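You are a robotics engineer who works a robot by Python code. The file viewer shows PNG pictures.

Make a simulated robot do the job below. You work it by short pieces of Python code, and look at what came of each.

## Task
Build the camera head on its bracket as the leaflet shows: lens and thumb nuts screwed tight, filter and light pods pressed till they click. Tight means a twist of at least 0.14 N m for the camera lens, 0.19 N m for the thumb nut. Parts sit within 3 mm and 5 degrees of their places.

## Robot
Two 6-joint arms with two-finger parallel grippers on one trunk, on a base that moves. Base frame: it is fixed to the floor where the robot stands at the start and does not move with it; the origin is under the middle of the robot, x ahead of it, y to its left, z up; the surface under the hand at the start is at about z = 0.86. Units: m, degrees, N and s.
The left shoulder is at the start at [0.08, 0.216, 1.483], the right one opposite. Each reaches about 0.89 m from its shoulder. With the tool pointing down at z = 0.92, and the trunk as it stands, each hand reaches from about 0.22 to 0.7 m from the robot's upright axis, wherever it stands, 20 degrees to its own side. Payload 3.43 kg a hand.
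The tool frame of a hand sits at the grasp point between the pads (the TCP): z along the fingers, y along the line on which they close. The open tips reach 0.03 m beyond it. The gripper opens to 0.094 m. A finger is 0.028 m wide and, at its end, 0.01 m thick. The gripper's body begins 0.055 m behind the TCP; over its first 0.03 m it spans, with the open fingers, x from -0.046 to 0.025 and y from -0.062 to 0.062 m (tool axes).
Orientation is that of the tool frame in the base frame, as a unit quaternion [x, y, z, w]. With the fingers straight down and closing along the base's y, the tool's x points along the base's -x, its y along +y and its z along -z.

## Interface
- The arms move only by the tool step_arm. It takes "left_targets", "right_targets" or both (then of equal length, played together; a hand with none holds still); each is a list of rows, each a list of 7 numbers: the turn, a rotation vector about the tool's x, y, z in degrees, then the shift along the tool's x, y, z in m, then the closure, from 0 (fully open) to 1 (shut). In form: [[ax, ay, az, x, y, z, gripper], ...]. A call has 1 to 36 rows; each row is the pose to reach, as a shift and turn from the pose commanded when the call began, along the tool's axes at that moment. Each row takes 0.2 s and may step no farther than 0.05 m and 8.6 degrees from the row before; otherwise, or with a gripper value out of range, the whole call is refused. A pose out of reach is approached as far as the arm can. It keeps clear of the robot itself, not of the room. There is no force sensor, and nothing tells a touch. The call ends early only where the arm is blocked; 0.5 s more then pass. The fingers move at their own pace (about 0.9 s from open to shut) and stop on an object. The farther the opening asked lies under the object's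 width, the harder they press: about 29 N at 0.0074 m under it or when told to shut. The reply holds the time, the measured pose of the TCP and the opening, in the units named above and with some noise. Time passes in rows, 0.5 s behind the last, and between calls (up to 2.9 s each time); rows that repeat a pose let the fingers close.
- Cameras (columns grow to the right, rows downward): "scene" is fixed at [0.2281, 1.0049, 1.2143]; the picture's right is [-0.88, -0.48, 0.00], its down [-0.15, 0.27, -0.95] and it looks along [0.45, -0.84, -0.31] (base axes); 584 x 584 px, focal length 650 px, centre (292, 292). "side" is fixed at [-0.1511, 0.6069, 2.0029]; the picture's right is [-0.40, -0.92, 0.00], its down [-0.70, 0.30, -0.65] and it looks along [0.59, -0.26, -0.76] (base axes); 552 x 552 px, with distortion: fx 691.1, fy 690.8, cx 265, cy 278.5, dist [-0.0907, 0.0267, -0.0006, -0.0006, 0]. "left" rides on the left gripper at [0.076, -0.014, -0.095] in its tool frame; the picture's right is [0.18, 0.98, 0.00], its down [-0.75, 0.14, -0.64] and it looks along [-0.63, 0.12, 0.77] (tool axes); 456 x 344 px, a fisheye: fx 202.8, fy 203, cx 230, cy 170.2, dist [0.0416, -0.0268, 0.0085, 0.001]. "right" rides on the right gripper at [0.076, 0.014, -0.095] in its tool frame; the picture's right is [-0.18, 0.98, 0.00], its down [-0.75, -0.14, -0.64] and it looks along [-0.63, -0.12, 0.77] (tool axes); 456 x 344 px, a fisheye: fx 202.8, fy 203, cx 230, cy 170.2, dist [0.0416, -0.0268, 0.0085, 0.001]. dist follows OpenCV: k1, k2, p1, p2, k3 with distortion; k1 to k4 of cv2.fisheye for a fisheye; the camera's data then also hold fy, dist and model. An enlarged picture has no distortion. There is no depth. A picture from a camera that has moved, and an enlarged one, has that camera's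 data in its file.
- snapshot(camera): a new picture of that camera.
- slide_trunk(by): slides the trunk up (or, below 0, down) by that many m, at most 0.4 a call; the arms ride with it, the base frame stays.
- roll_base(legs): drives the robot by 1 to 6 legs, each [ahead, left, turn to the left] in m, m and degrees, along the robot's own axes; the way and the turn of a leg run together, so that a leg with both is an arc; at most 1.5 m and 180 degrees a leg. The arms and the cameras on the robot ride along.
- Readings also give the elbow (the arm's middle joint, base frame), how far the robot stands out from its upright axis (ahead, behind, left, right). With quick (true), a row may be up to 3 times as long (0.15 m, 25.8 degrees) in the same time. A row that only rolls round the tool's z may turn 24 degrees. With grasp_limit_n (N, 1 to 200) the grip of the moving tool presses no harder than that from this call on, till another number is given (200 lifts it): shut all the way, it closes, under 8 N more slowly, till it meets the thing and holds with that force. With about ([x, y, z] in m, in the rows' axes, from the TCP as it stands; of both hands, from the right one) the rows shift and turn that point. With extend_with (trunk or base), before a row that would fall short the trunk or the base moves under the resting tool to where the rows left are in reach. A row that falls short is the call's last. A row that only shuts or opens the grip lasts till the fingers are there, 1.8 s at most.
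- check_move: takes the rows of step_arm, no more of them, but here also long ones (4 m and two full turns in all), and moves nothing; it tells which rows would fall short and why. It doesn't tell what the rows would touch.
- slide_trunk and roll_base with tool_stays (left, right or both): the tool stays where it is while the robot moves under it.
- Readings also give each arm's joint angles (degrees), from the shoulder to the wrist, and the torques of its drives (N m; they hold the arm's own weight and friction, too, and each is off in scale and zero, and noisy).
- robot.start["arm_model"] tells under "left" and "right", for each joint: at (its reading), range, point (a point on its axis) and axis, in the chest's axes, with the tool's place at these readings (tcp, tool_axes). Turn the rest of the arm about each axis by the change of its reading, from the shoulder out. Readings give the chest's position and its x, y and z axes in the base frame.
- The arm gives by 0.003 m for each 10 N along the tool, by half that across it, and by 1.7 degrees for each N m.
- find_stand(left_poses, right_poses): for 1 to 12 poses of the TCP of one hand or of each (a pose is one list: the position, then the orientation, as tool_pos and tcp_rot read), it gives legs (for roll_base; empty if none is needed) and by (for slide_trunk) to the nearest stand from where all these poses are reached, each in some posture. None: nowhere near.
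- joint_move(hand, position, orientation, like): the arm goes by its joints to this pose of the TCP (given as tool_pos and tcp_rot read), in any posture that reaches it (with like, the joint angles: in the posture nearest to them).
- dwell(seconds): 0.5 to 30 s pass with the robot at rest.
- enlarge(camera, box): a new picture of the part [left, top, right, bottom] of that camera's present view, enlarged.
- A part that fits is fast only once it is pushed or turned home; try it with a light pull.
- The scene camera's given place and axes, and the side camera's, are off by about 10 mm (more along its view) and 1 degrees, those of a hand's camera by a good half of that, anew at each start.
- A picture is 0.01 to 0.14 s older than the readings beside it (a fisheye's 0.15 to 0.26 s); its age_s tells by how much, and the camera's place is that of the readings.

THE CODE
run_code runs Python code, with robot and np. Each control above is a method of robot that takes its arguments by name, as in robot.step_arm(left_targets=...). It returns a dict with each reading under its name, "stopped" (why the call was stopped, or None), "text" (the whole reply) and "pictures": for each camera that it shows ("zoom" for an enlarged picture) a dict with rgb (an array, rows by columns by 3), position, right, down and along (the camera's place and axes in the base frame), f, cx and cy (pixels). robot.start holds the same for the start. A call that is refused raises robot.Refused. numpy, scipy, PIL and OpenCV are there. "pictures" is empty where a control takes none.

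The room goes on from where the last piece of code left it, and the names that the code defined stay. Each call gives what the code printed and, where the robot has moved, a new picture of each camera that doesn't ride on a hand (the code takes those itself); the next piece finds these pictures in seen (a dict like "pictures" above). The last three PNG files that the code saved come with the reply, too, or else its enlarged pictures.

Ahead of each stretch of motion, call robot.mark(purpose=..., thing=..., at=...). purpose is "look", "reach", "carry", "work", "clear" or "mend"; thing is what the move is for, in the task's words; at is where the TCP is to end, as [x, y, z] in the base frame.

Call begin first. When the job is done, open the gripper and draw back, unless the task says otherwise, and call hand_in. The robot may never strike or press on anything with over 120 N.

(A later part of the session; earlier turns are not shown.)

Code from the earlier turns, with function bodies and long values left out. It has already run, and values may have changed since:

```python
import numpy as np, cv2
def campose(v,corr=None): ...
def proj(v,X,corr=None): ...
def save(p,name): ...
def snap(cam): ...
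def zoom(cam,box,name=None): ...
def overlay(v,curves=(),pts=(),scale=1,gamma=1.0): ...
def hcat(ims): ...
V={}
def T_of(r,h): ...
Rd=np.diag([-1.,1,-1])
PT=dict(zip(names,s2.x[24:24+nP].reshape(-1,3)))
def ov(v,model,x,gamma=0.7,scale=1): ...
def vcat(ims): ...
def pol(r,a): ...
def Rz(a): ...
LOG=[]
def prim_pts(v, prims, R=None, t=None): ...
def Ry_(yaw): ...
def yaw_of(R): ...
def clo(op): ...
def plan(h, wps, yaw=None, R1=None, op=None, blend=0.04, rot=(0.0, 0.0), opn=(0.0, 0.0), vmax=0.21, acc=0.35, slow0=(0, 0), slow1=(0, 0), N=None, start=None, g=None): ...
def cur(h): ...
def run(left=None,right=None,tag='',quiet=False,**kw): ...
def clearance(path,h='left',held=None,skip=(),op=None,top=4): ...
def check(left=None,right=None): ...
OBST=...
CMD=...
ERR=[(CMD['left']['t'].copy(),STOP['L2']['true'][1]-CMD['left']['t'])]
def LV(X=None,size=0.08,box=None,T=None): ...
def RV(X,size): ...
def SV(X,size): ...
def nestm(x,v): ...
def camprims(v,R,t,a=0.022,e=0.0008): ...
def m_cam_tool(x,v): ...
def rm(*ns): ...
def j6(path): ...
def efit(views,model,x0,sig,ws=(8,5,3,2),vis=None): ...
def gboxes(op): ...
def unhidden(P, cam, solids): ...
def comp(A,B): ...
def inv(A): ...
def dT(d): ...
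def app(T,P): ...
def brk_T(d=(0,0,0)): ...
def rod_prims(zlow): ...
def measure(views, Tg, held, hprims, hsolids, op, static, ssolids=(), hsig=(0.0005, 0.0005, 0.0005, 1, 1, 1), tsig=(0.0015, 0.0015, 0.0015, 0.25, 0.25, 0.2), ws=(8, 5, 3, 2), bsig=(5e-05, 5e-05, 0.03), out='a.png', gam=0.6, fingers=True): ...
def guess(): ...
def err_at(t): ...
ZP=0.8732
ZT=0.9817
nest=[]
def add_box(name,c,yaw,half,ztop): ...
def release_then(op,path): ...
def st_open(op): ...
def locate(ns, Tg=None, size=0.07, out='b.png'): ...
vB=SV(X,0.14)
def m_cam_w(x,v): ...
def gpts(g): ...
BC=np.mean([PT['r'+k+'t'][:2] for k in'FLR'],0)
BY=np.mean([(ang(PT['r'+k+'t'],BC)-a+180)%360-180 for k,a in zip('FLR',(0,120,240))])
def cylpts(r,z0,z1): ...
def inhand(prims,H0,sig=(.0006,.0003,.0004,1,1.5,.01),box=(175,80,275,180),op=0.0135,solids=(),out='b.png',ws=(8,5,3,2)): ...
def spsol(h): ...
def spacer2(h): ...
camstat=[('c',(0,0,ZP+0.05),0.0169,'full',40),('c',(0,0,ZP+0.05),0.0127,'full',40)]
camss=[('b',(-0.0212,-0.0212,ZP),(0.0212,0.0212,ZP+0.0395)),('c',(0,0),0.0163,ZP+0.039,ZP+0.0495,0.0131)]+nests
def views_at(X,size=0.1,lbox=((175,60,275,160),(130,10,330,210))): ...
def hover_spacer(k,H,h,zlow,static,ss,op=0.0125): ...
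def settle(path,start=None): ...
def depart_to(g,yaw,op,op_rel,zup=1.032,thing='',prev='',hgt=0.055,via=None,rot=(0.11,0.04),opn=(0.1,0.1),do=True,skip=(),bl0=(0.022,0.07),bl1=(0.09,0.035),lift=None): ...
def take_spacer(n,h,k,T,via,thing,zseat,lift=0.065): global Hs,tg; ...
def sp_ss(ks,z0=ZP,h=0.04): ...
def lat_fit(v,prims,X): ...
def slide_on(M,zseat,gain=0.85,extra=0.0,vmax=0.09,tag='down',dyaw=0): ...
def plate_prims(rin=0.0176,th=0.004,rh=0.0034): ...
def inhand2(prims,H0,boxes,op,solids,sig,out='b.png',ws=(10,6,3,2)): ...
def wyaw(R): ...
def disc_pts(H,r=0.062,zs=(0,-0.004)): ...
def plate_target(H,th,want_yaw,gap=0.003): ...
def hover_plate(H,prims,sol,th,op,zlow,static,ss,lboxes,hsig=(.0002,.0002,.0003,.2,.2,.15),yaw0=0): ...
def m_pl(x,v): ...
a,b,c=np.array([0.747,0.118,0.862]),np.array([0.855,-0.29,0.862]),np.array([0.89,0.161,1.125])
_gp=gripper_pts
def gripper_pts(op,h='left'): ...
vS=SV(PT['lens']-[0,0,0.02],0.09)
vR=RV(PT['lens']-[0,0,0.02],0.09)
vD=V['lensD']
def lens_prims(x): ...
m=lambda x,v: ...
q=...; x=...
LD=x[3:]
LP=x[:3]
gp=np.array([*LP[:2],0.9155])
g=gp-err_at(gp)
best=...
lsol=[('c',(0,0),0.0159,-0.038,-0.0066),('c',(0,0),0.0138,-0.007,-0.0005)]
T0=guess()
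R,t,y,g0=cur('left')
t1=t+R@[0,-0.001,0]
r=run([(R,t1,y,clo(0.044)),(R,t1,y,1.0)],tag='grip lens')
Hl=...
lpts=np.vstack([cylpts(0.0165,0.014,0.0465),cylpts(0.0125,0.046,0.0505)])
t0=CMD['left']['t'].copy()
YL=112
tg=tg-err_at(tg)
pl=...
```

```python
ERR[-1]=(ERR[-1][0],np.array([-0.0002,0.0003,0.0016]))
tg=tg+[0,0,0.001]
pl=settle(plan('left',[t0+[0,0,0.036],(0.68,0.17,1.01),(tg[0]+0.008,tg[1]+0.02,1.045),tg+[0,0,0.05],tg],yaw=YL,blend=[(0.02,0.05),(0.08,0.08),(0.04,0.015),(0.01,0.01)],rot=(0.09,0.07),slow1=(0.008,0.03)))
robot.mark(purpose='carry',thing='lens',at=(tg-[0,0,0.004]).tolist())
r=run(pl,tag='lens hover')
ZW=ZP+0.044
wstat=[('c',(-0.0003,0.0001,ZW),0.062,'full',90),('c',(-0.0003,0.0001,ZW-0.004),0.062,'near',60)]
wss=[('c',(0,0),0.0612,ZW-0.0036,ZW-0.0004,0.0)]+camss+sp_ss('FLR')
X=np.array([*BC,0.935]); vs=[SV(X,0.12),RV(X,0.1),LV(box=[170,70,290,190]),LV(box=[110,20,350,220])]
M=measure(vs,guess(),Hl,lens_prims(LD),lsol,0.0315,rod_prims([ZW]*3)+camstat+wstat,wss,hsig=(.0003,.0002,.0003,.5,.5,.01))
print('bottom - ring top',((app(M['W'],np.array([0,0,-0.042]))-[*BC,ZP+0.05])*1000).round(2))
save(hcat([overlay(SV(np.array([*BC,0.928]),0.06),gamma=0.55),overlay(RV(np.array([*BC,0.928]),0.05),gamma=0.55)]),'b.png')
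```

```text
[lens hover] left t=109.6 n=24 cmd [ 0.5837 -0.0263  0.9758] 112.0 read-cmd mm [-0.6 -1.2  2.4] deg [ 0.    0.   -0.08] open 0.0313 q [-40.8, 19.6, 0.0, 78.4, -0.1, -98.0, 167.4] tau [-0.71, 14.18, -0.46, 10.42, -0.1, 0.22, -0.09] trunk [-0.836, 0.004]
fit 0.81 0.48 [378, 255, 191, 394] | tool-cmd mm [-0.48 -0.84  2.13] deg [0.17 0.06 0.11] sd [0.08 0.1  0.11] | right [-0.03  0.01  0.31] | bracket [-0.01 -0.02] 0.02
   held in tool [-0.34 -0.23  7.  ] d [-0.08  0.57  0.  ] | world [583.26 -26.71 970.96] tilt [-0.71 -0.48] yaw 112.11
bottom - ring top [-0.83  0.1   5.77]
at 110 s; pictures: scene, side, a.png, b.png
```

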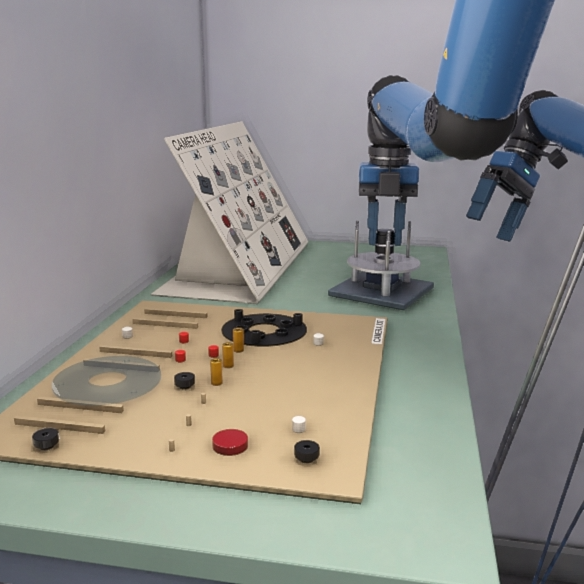

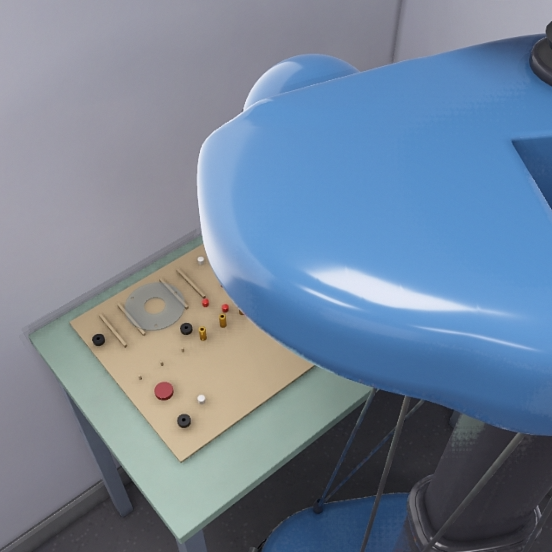

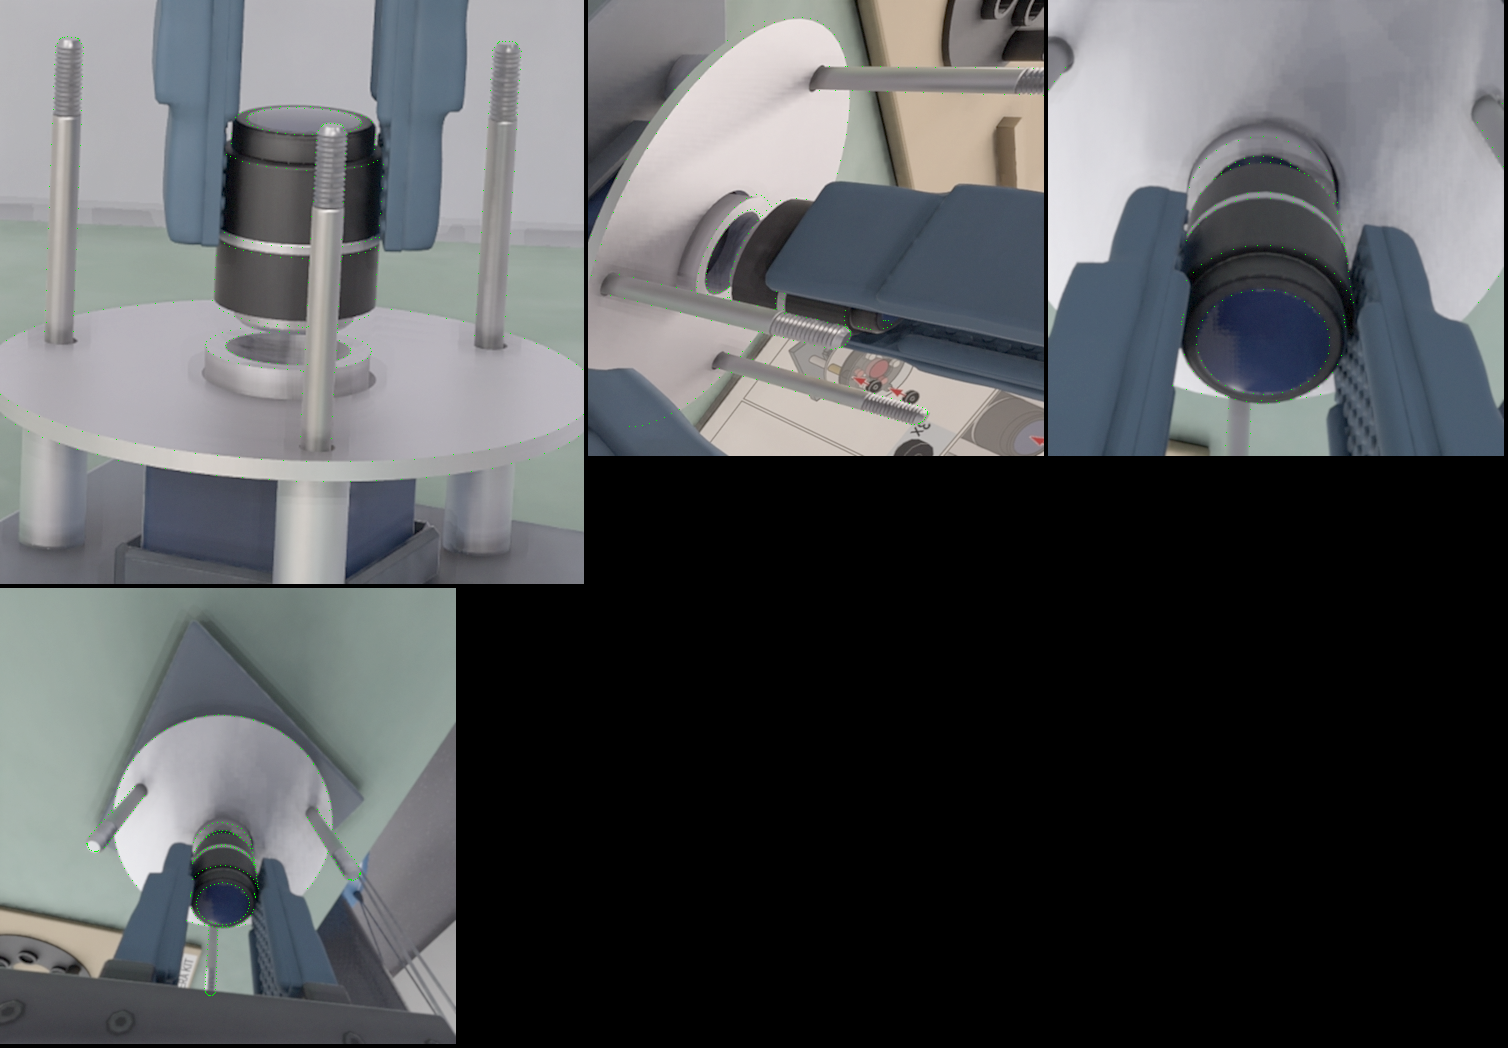

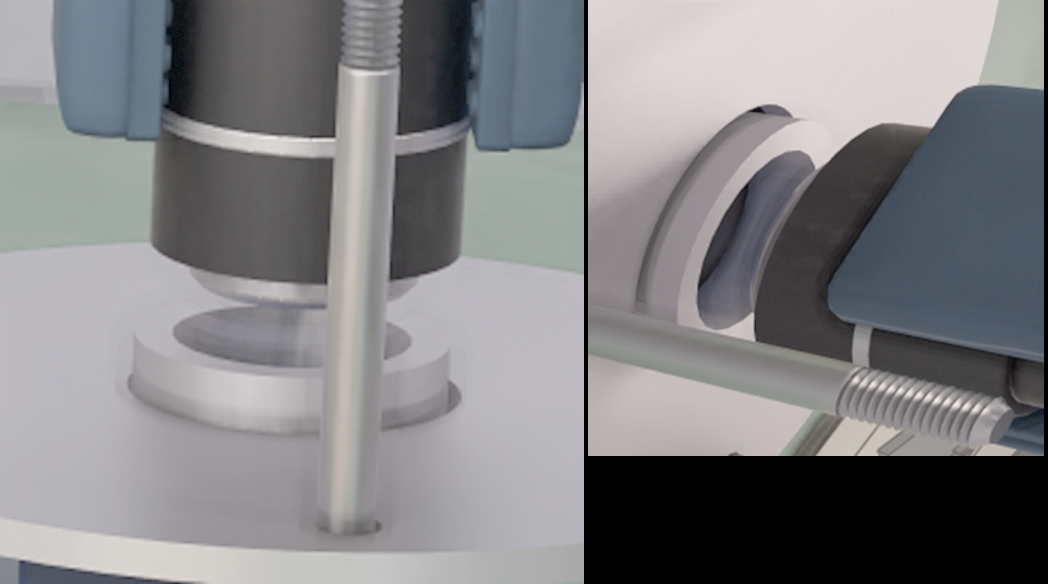

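```python
t0=CMD['left']['t'].copy(); d=np.array([0.00095,-0.0003,0])
pl=settle(plan('left',[t0+d+[0,0,-0.002],t0+d+[0,0,-0.0058-0.0035]],blend=0.001,vmax=0.012))
r=run(pl,tag='lens set')
def lens_state(H,op=0.0315,out='a.png'):
    X=np.array([*BC,0.935]); vs=[SV(X,0.12),RV(X,0.1),LV(box=[170,70,290,190]),LV(box=[110,20,350,220])]
    M=measure(vs,guess(),H,lens_prims(LD),lsol,op,rod_prims([ZW]*3)+wstat+[('c',(0,0,ZP+0.05),0.0169,'near',40)],wss,hsig=(.0003,.0002,.0005,.4,.4,.01),out=out)
    print('lens top - ring top',((M['W'][1]-[*BC,ZP+0.05])*1000).round(2)); return M
M=lens_state((Rd.copy(),M['H'][1]))
save(hcat([overlay(SV(np.array([*BC,0.928]),0.06),gamma=0.55),overlay(RV(np.array([*BC,0.928]),0.05),gamma=0.55)]),'b.png')
```

```text
[lens set] left t=110.8 n=6 cmd [ 0.5846 -0.0266  0.9665] 112.0 read-cmd mm [ 0.3 -0.6  3.9] deg [ 0.06  0.1  -0.14] open 0.0313 q [-40.6, 19.9, 0.0, 76.5, -0.1, -96.5, 167.2] tau [-0.84, 12.31, -0.41, 8.1, -0.07, 0.76, -0.11] trunk [-0.836, 0.004]
fit 0.8 0.45 [319, 226, 183, 381] | tool-cmd mm [-0.02 -0.7   2.35] deg [0.29 0.11 0.18] sd [0.08 0.09 0.14] | right [ 0.07 -0.16  0.21] | bracket [-0.   -0.02] 0.01
   held in tool [-0.46 -0.13  7.5 ] d [ 0.2   0.45 -0.  ] | world [584.52 -26.78 961.39] tilt [-0.06 -0.25] yaw 112.18
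lens top - ring top [ 0.08  0.55 38.19]
at 111 s; pictures: scene, side, a.png, b.png
```

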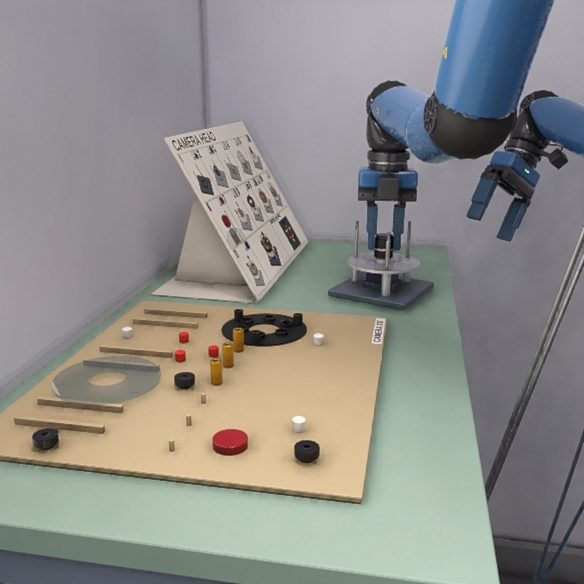

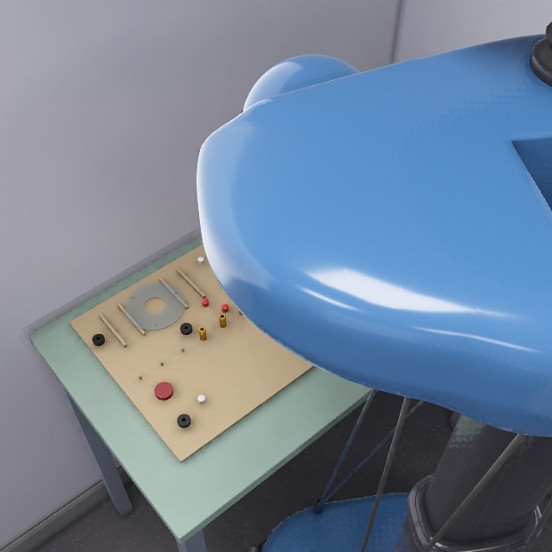

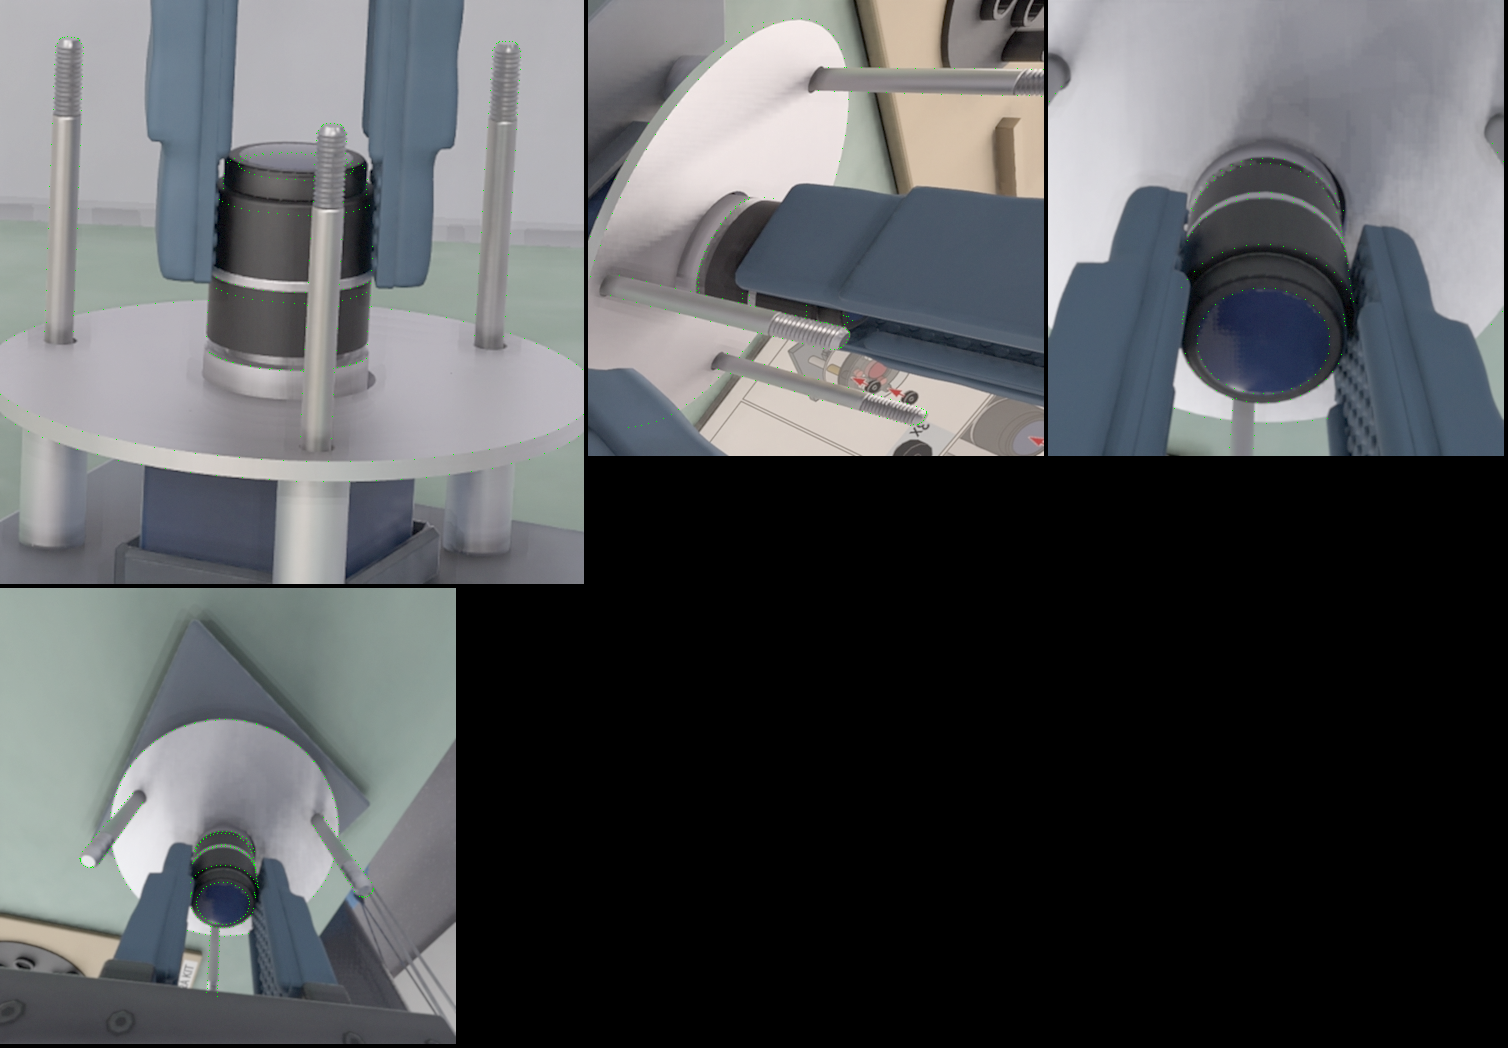

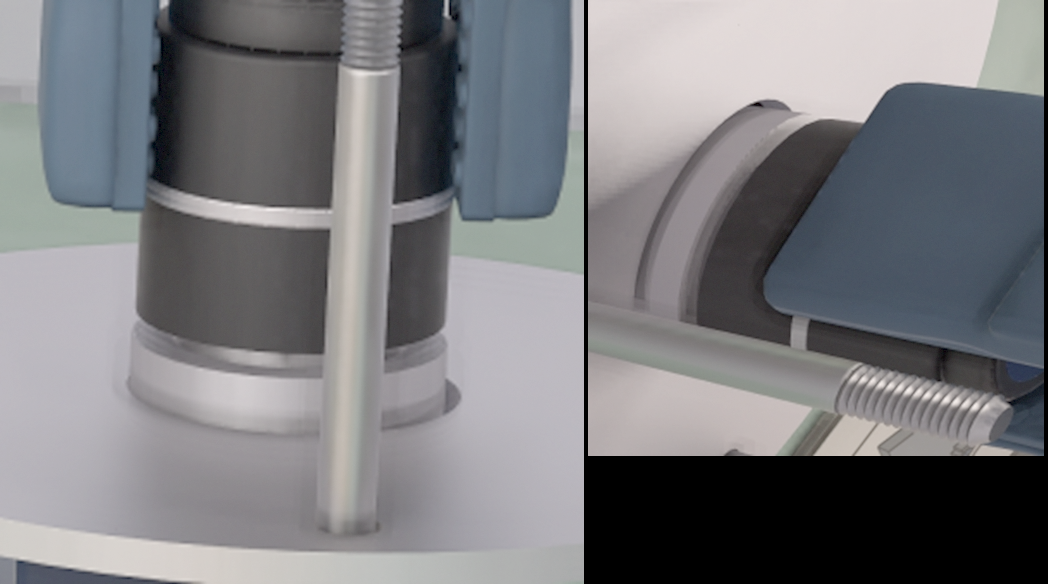

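```python
def roll_path(yaw1,dz=0.0,step=23.5,g=None,start=None,end_slow=True):
    R0,t0,y0,g0=start or cur('left'); D=abs(yaw1-y0)
    for n in range(1,60):
        w=np.minimum(np.minimum(np.arange(1,n+1),np.arange(n,0,-1)-(0.3 if end_slow else 0))*0.45,1.0)
        if w.sum()*step>=D: break
    f=np.cumsum(w)/w.sum()
    return [(Rz((yaw1-y0)*u)@R0,t0+[0,0,dz*u],y0+(yaw1-y0)*u,g0 if g is None else g) for u in f]
def lens_z(out='b.png',z0=0.040):
    vs=[SV(np.array([*BC,0.94]),0.075),RV(np.array([*BC,0.935]),0.07)]; Tg=guess(); op=LOG[-1][1]['left_opening']
    so=[('g',Tg,op+0.001),('g',Tg,op-0.003)]+[('c',brk_T(),pol(0.052,a),0.0036,ZP,ZT+0.001) for a in(0,120,240)]
    pr=lens_prims(LD); pr=pr[:5]+pr[6:]
    def m(x,v):
        P,T=prim_pts(v,pr,None,np.array([BC[0]+x[0],BC[1]+x[1],ZP+0.05+x[2]])); return P,T
    vis=lambda x,v: unhidden(m(x,v)[0],campose(v)[1],so)
    res=[efit(vs[:1],m,[0,0,z],[.0006,.0006,.002],ws=(6,4,2),vis=vis) for z in z0+np.array([-.0024,-.0012,0,.0012])]
    x,q=max(res,key=lambda r:r[1]['inl']*sum(r[1]['n'])); vs[0]['_vis']=vis(x,vs[0])
    print('lens top over ring top',(x*1000).round(2),q['inl'],q['n'])
    save(hcat([overlay(vs[0],[m(x,vs[0])[0][vs[0]['_vis']]],gamma=0.55),overlay(vs[1],gamma=0.55)]),out); return x
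x0=lens_z('a.png')
pl=roll_path(-222); print(len(pl),clearance(pl,op=0.033,top=4),j6(pl))
robot.mark(purpose='work',thing='lens',at=CMD['left']['t'].tolist())
r=run(pl,tag='lens stroke 1',grasp_limit_n=13)
x1=lens_z()
```

```text
lens top over ring top [ 0.29  0.12 40.22] 0.85 [81]
16 [('hand:rodL', np.float64(13.1), 3), ('hand:camring', np.float64(13.3), 0), ('hand:rodF', np.float64(13.5), 0), ('hand:rodR', np.float64(14.3), 13)] j4 min 76 j6 min -95.7 j7 -167..157
[lens stroke 1] left t=114.4 n=16 cmd [ 0.5846 -0.0266  0.9665] -222.0 read-cmd mm [-0.4 -1.8  4. ] deg [0.04 0.11 0.06] open 0.0317 q [-40.6, 20.0, 0.0, 76.3, 0.0, -96.3, -166.6] tau [-0.8, 12.47, -0.42, 8.06, -0.01, 0.43, -0.15] trunk [-0.836, 0.004]
lens top over ring top [ 0.1   0.03 39.55] 0.89 [64]
at 114 s; pictures: scene, side, a.png, b.png
```

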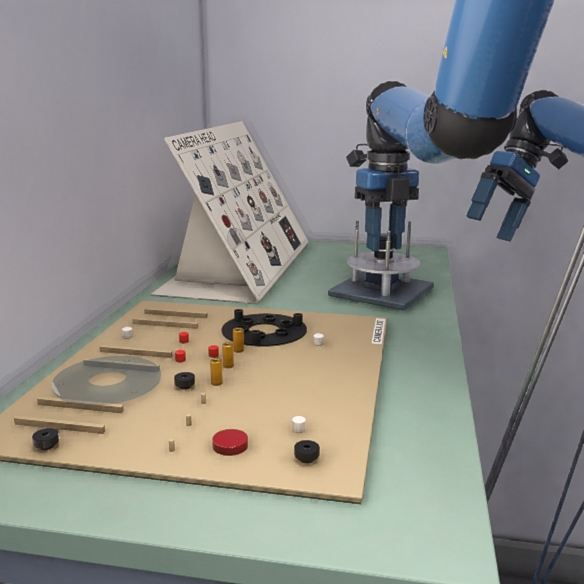

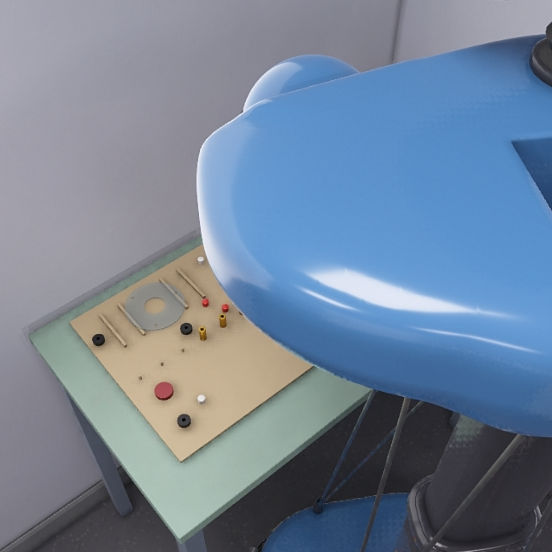

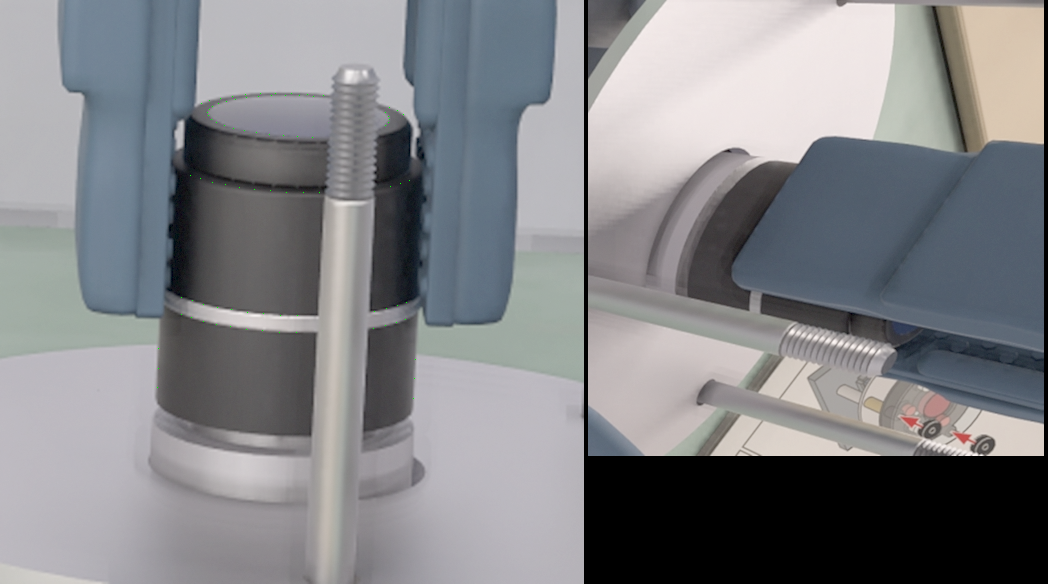

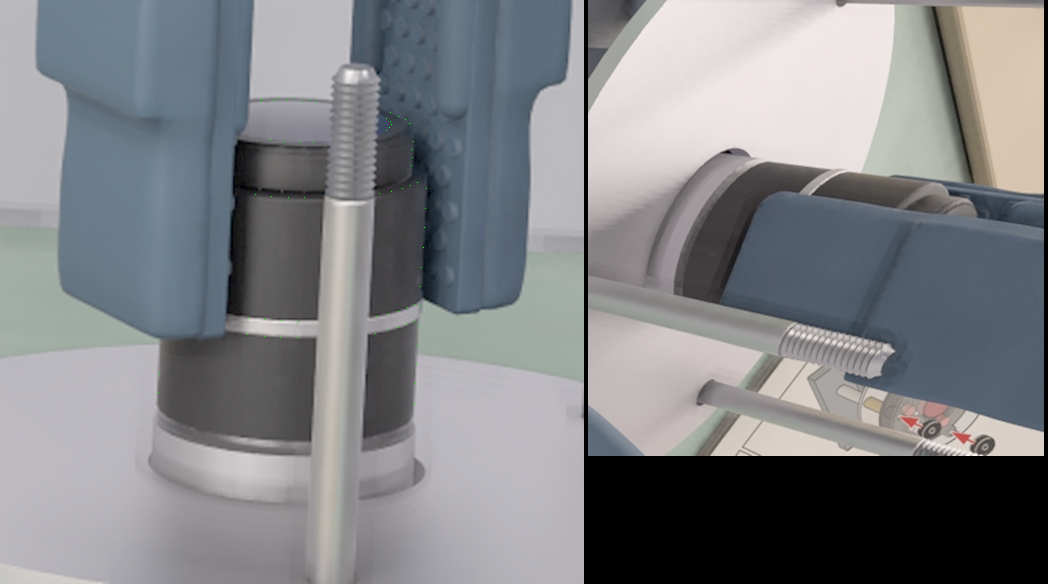

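```python
def restroke(y_hi,y_lo,op,dz,shift=(0,0,0)):
    R,t,y,_=cur('left'); p=[(R,t,y,clo(op))]
    p+=roll_path(y_hi,start=p[-1]); R,t,y,_=p[-1]; p.append((R,t,y,1.0))
    p+=roll_path(y_lo,dz=dz,start=p[-1]); return p
pl=restroke(112,-222,0.041,-0.0008); print(len(pl))
try:
    r=run(pl,tag='lens stroke 2')
except robot.Refused as ex: print('refused',ex)
x2=lens_z(z0=0.039)
def bracket_check(zlow,static=(),out='c.png'):
    X=np.array([*BC,0.92]); vs=[SV(X,0.19),RV(X,0.17)]; Tg=guess()
    M=measure(vs,Tg,None,None,(),LOG[-1][1]['left_opening'],rod_prims(zlow)+nest+list(static),wss,bsig=(.001,.001,1.0),out=out); return M
B=bracket_check([ZW]*3)
```

```text
34
[lens stroke 2] left t=123.0 n=34 cmd [ 0.5846 -0.0266  0.9657] -222.0 read-cmd mm [-0.1 -1.7  1.5] deg [ 0.04  0.11 -0.09] open 0.0321 q [-40.6, 19.8, 0.0, 76.3, 0.0, -96.2, -166.7] tau [-0.84, 13.68, -0.58, 10.32, -0.09, 0.32, -0.1] trunk [-0.836, 0.004]
lens top over ring top [-0.15 -0.07 38.79] 0.86 [66]
fit 0.88 0.37 [166, 153] | tool-cmd mm [ 0.57 -1.33  0.27] deg [0. 0. 0.] sd [1.5 1.5 1.5] | right [0.04 0.02 0.24] | bracket [-0.06  0.06] 0.1
at 123 s; pictures: scene, side, b.png, c.png
```

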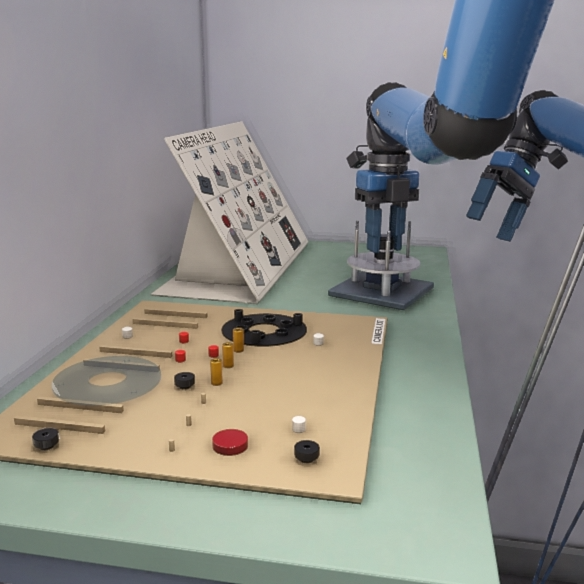

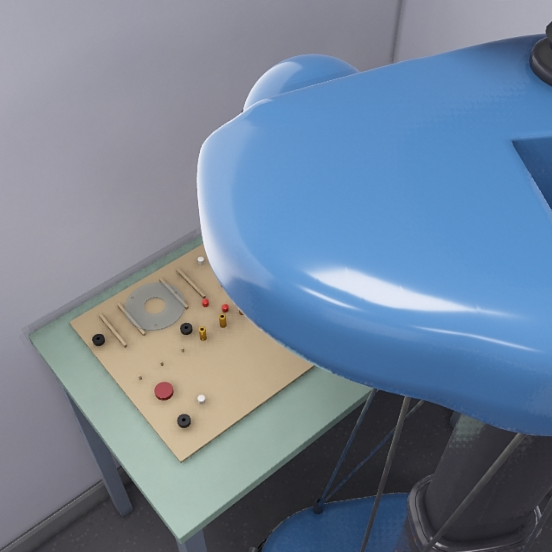

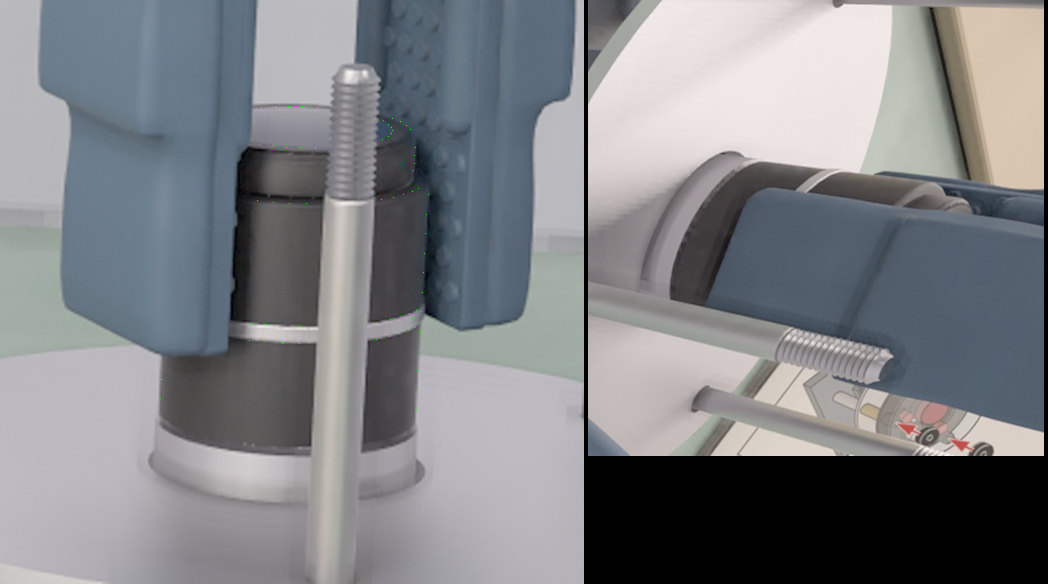

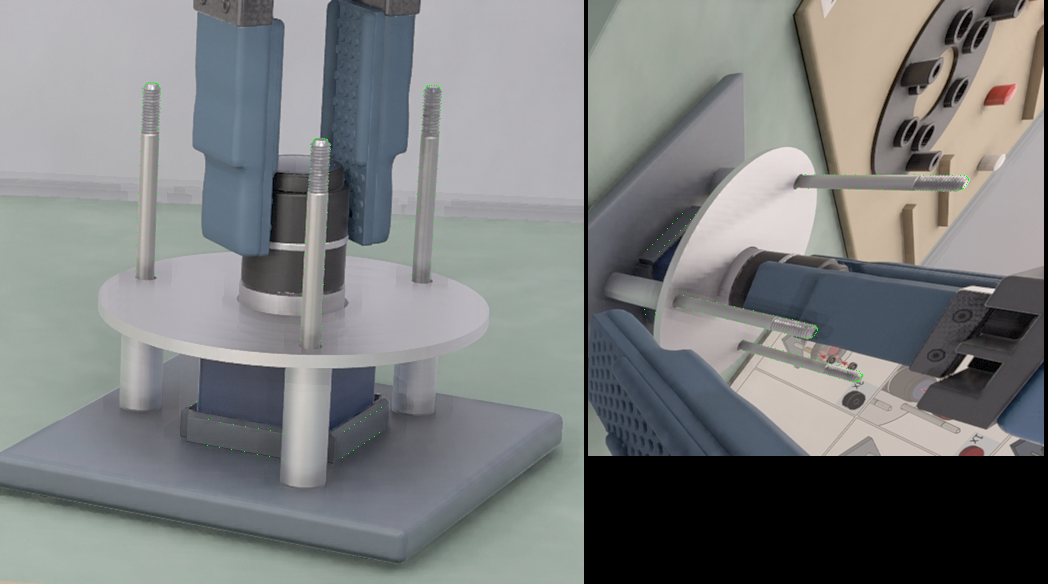

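```python
pl=restroke(112,-70,0.041,-0.0004)
r=run(pl,tag='lens stroke 3a'); x3=lens_z(z0=0.0385,out='a.png')
def tau7(r): return r['left_joint torques'][6]
def feel(step,y_end,thr,pitch,base=-0.09,maxn=20):
    for i in range(maxn):
        R,t,y,g=cur('left')
        if y-step<y_end: return False
        r=run([(Rz(-step)@R,t+[0,0,-pitch*step/360],y-step,g)],tag='feel',quiet=True)
        lag=(yaw_of(T_of(r,'left')[0])-CMD['left']['yaw']+180)%360-180
        print('yaw',round(CMD['left']['yaw']),'tau7',tau7(r),'lag',round(lag,2),'open',r['left_opening'],'tau',r['left_joint torques'][1:6:2])
        if base-tau7(r)>thr: return True
    return False
if -0.09-tau7(r)<0.12: print(feel(22,-224,0.12,0.0008))
x4=lens_z(z0=0.0383)
B=bracket_check([ZW]*3)
```

```text
[lens stroke 3a] left t=130.2 n=28 cmd [ 0.5846 -0.0266  0.9653] -70.0 read-cmd mm [-0.3 -1.6  2.1] deg [ 0.25 -0.04  0.11] open 0.032 q [-40.7, 19.8, 0.0, 76.1, -0.1, -96.0, -14.6] tau [-0.72, 13.57, -0.44, 10.7, -0.12, 0.17, -0.13] trunk [-0.836, 0.004]
lens top over ring top [ 0.03 -0.06 38.31] 0.85 [86]
yaw -92 tau7 0.0 lag 0.14 open 0.032 tau [13.41, 10.37, 0.26]
yaw -114 tau7 0.01 lag 0.08 open 0.032 tau [13.61, 10.24, 0.21]
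yaw -136 tau7 -0.19 lag 0.2 open 0.032 tau [13.36, 10.56, 0.35]
yaw -158 tau7 -0.15 lag 0.26 open 0.032 tau [14.03, 9.9, 0.19]
yaw -180 tau7 -0.04 lag 0.34 open 0.032 tau [13.75, 10.4, 0.34]
yaw -202 tau7 -0.04 lag -0.01 open 0.032 tau [13.74, 10.31, 0.35]
yaw -224 tau7 -0.08 lag -0.05 open 0.032 tau [13.98, 10.19, 0.26]
False
lens top over ring top [ 0.32  0.09 38.19] 0.86 [64]
fit 0.88 0.35 [165, 154] | tool-cmd mm [ 0.57 -1.33  0.25] deg [0. 0. 0.] sd [1.5 1.5 1.5] | right [0.12 0.04 0.31] | bracket [-0.06  0.08] 0.09
at 135 s; pictures: scene, side, a.png, b.png, c.png
```

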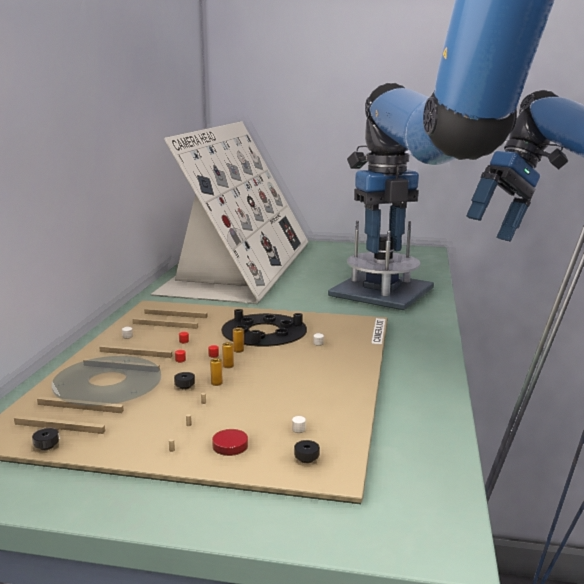

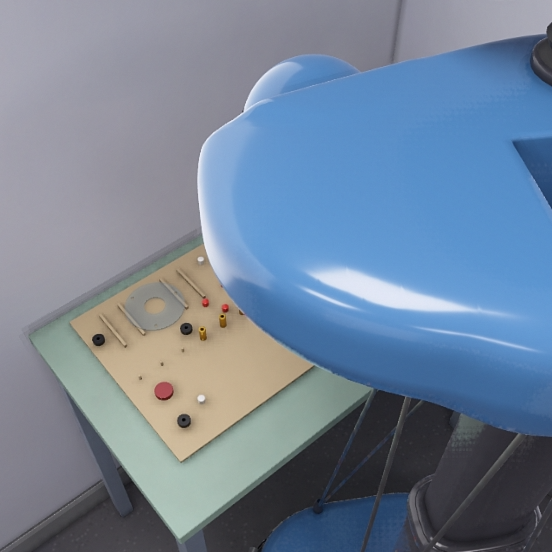

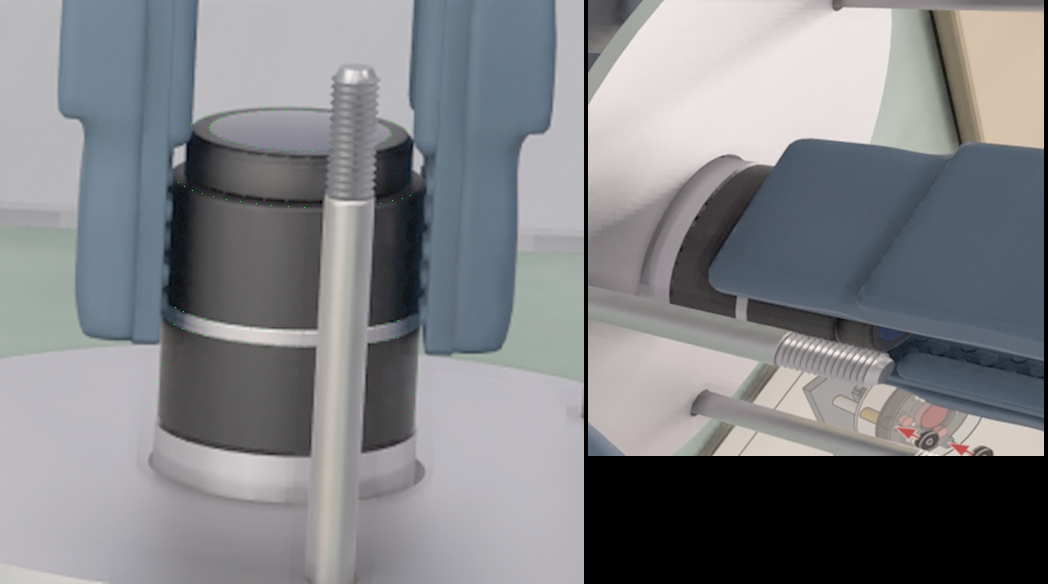

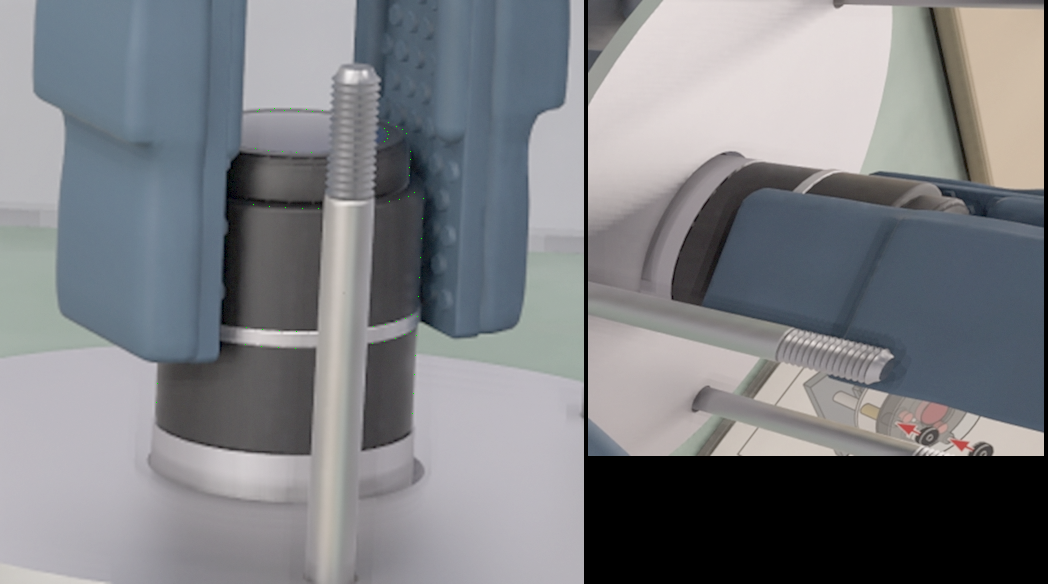

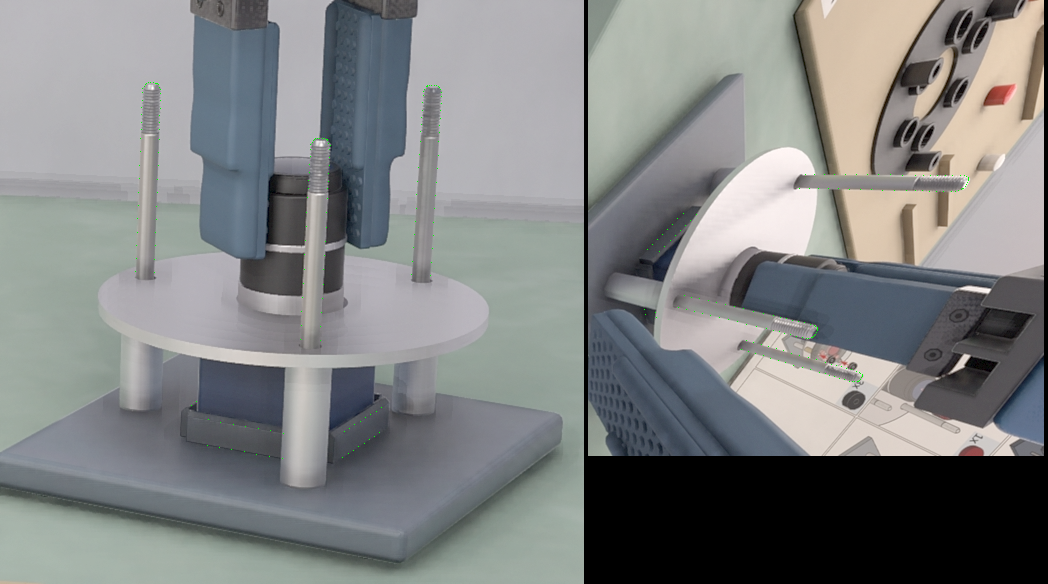

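```python
X=np.array([*BC,0.893]); vs=[SV(X,0.08),RV(X+[-0.02,0,-0.005],0.06)]
def body_low(x,v):
    R=Rz(x[2]); t=np.array([BC[0]+x[0],BC[1]+x[1],ZP]); a=0.022-0.00055; pr=[]
    for c in([1,1],[-1,-1]) if v['cam']=='scene' else ([-1,1],): pr.append(('l',(c[0]*a,c[1]*a,0.011),(c[0]*a,c[1]*a,0.028),14))
    return prim_pts(v,pr,R,t)
for nm,vv in(('before',[vB]),('now',vs[:1])):
    x,q=efit(vv,body_low,[0,0,BY],[.0005,.0005,1.5]); print(nm,x[:2]*1000,x[2]-BY,q['inl'])
vB2=zoom('scene',vB['box']); c=proj(vB,np.array([*BC,0.89])).astype(int)
cr=lambda v:cv2.resize(overlay(v,gamma=0.5)[c[1]-70:c[1]+80,c[0]-170:c[0]+170],None,fx=3,fy=3,interpolation=cv2.INTER_CUBIC)
save(vcat([cr(vB),cr(vB2)]),'a.png')
save(hcat([overlay(LV(box=[185,110,265,190]),gamma=0.45),overlay(vs[1],gamma=0.5)]),'b.png')
for tag,l in LOG[-12:]: print(tag,l['time_s'],l['left_joint angles'][6],l['left_joint torques'][6])
```

```text
before [ 0.03322411 -0.01363191] 1.7686215721412313 1.0
now [ 0.00842144 -0.00913968] 0.8118640977272582 1.0
lens hover 109.6 167.4 -0.09
lens set 110.8 167.2 -0.11
lens stroke 1 114.4 -166.6 -0.15
lens stroke 2 123.0 -166.7 -0.1
lens stroke 3a 130.2 -14.6 -0.13
feel 130.8 -36.6 0.0
feel 131.8 -58.5 0.01
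feel 132.5 -80.4 -0.19
feel 133.2 -102.5 -0.15
feel 133.9 -124.5 -0.04
feel 134.5 -146.8 -0.04
feel 135.1 -168.9 -0.08
at 135 s; pictures: a.png, b.png
```

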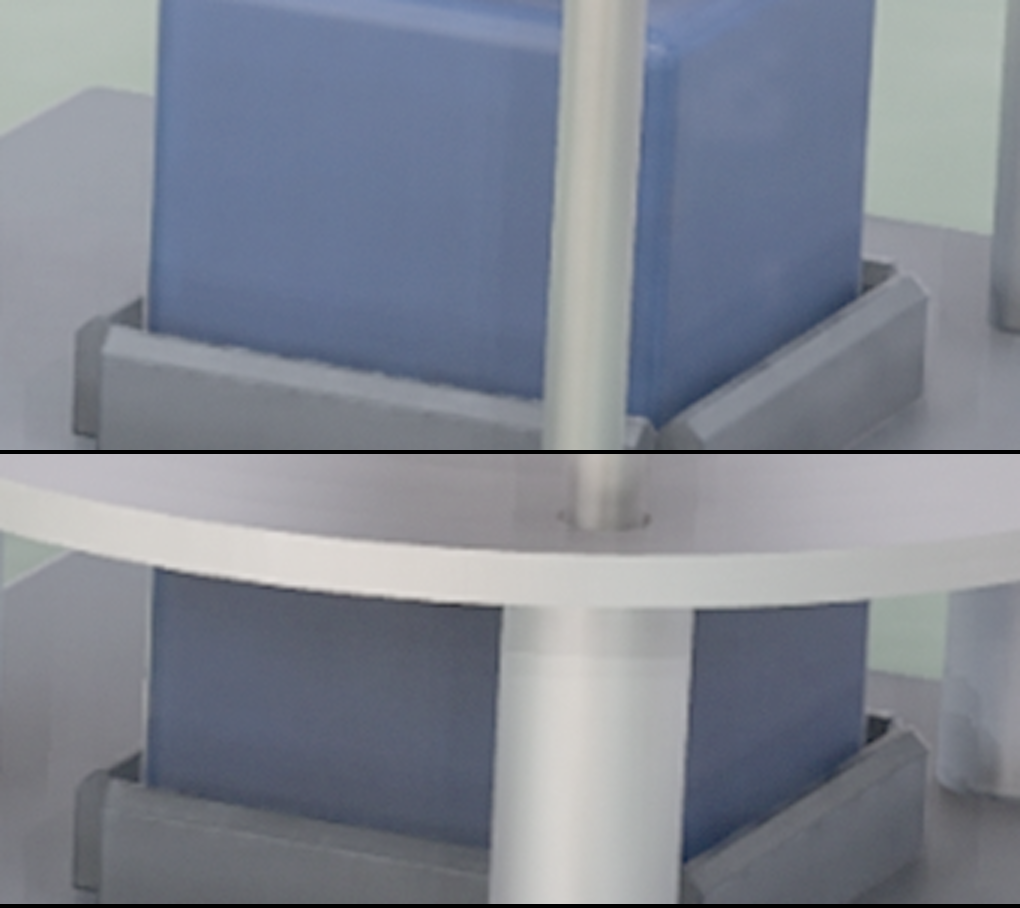

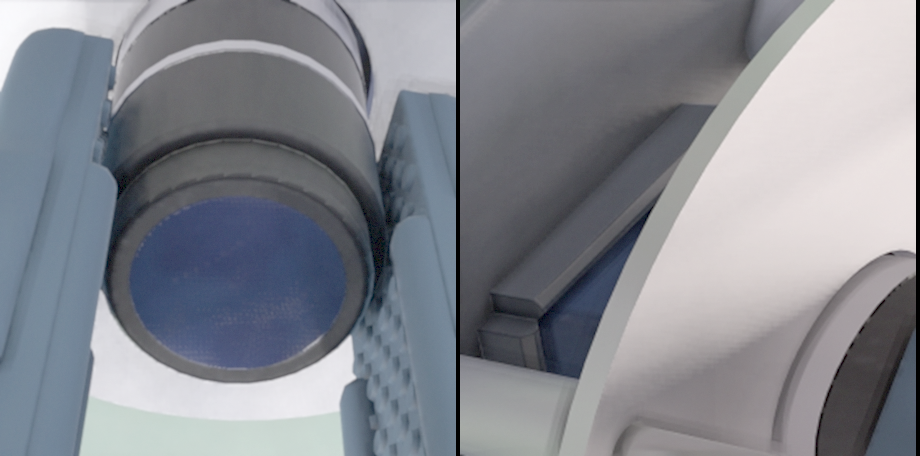

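```python
R,t,y,_=cur('left'); p=[(R,t,y,clo(0.041))]; p+=roll_path(-70,start=p[-1]); R,t,y,_=p[-1]; p.append((R,t,y,1.0))
r=run(p,tag='lens regrip',grasp_limit_n=18)
x5=lens_z(z0=0.0383,out='a.png')
print(feel(15,-116,0.14,0.0008))
x6=lens_z(z0=0.0383)
x,q=efit([SV(np.array([*BC,0.893]),0.08)],body_low,[0,0,BY],[.0005,.0005,1.5]); print('body',x[:2]*1000,x[2]-BY,q['inl'])
B=bracket_check([ZW]*3)
```

```text
[lens regrip] left t=139.3 n=11 cmd [ 0.5846 -0.0266  0.965 ] -70.0 read-cmd mm [ 0.2 -1.8  2. ] deg [-0.07 -0.09  0.2 ] open 0.032 q [-40.6, 19.8, 0.0, 76.0, 0.0, -95.9, -14.6] tau [-0.73, 13.74, -0.52, 9.98, -0.12, 0.2, -0.06] trunk [-0.836, 0.004]
lens top over ring top [ 0.47  0.07 38.05] 0.8 [90]
yaw -85 tau7 -0.13 lag 0.11 open 0.032 tau [13.51, 10.29, 0.28]
yaw -100 tau7 -0.11 lag 0.02 open 0.032 tau [13.28, 10.47, 0.3]
yaw -115 tau7 -0.1 lag -0.16 open 0.032 tau [13.43, 10.28, 0.32]
False
lens top over ring top [ 0.48  0.1  37.91] 0.83 [72]
body [0.14268738 0.03108927] 1.2281336983481963 1.0
fit 0.91 0.31 [167, 115] | tool-cmd mm [ 0.56 -1.33  0.25] deg [0. 0. 0.] sd [1.5 1.5 1.5] | right [0.08 0.02 0.44] | bracket [-0.05  0.08] 0.09
at 141 s; pictures: scene, side, a.png, b.png, c.png
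```

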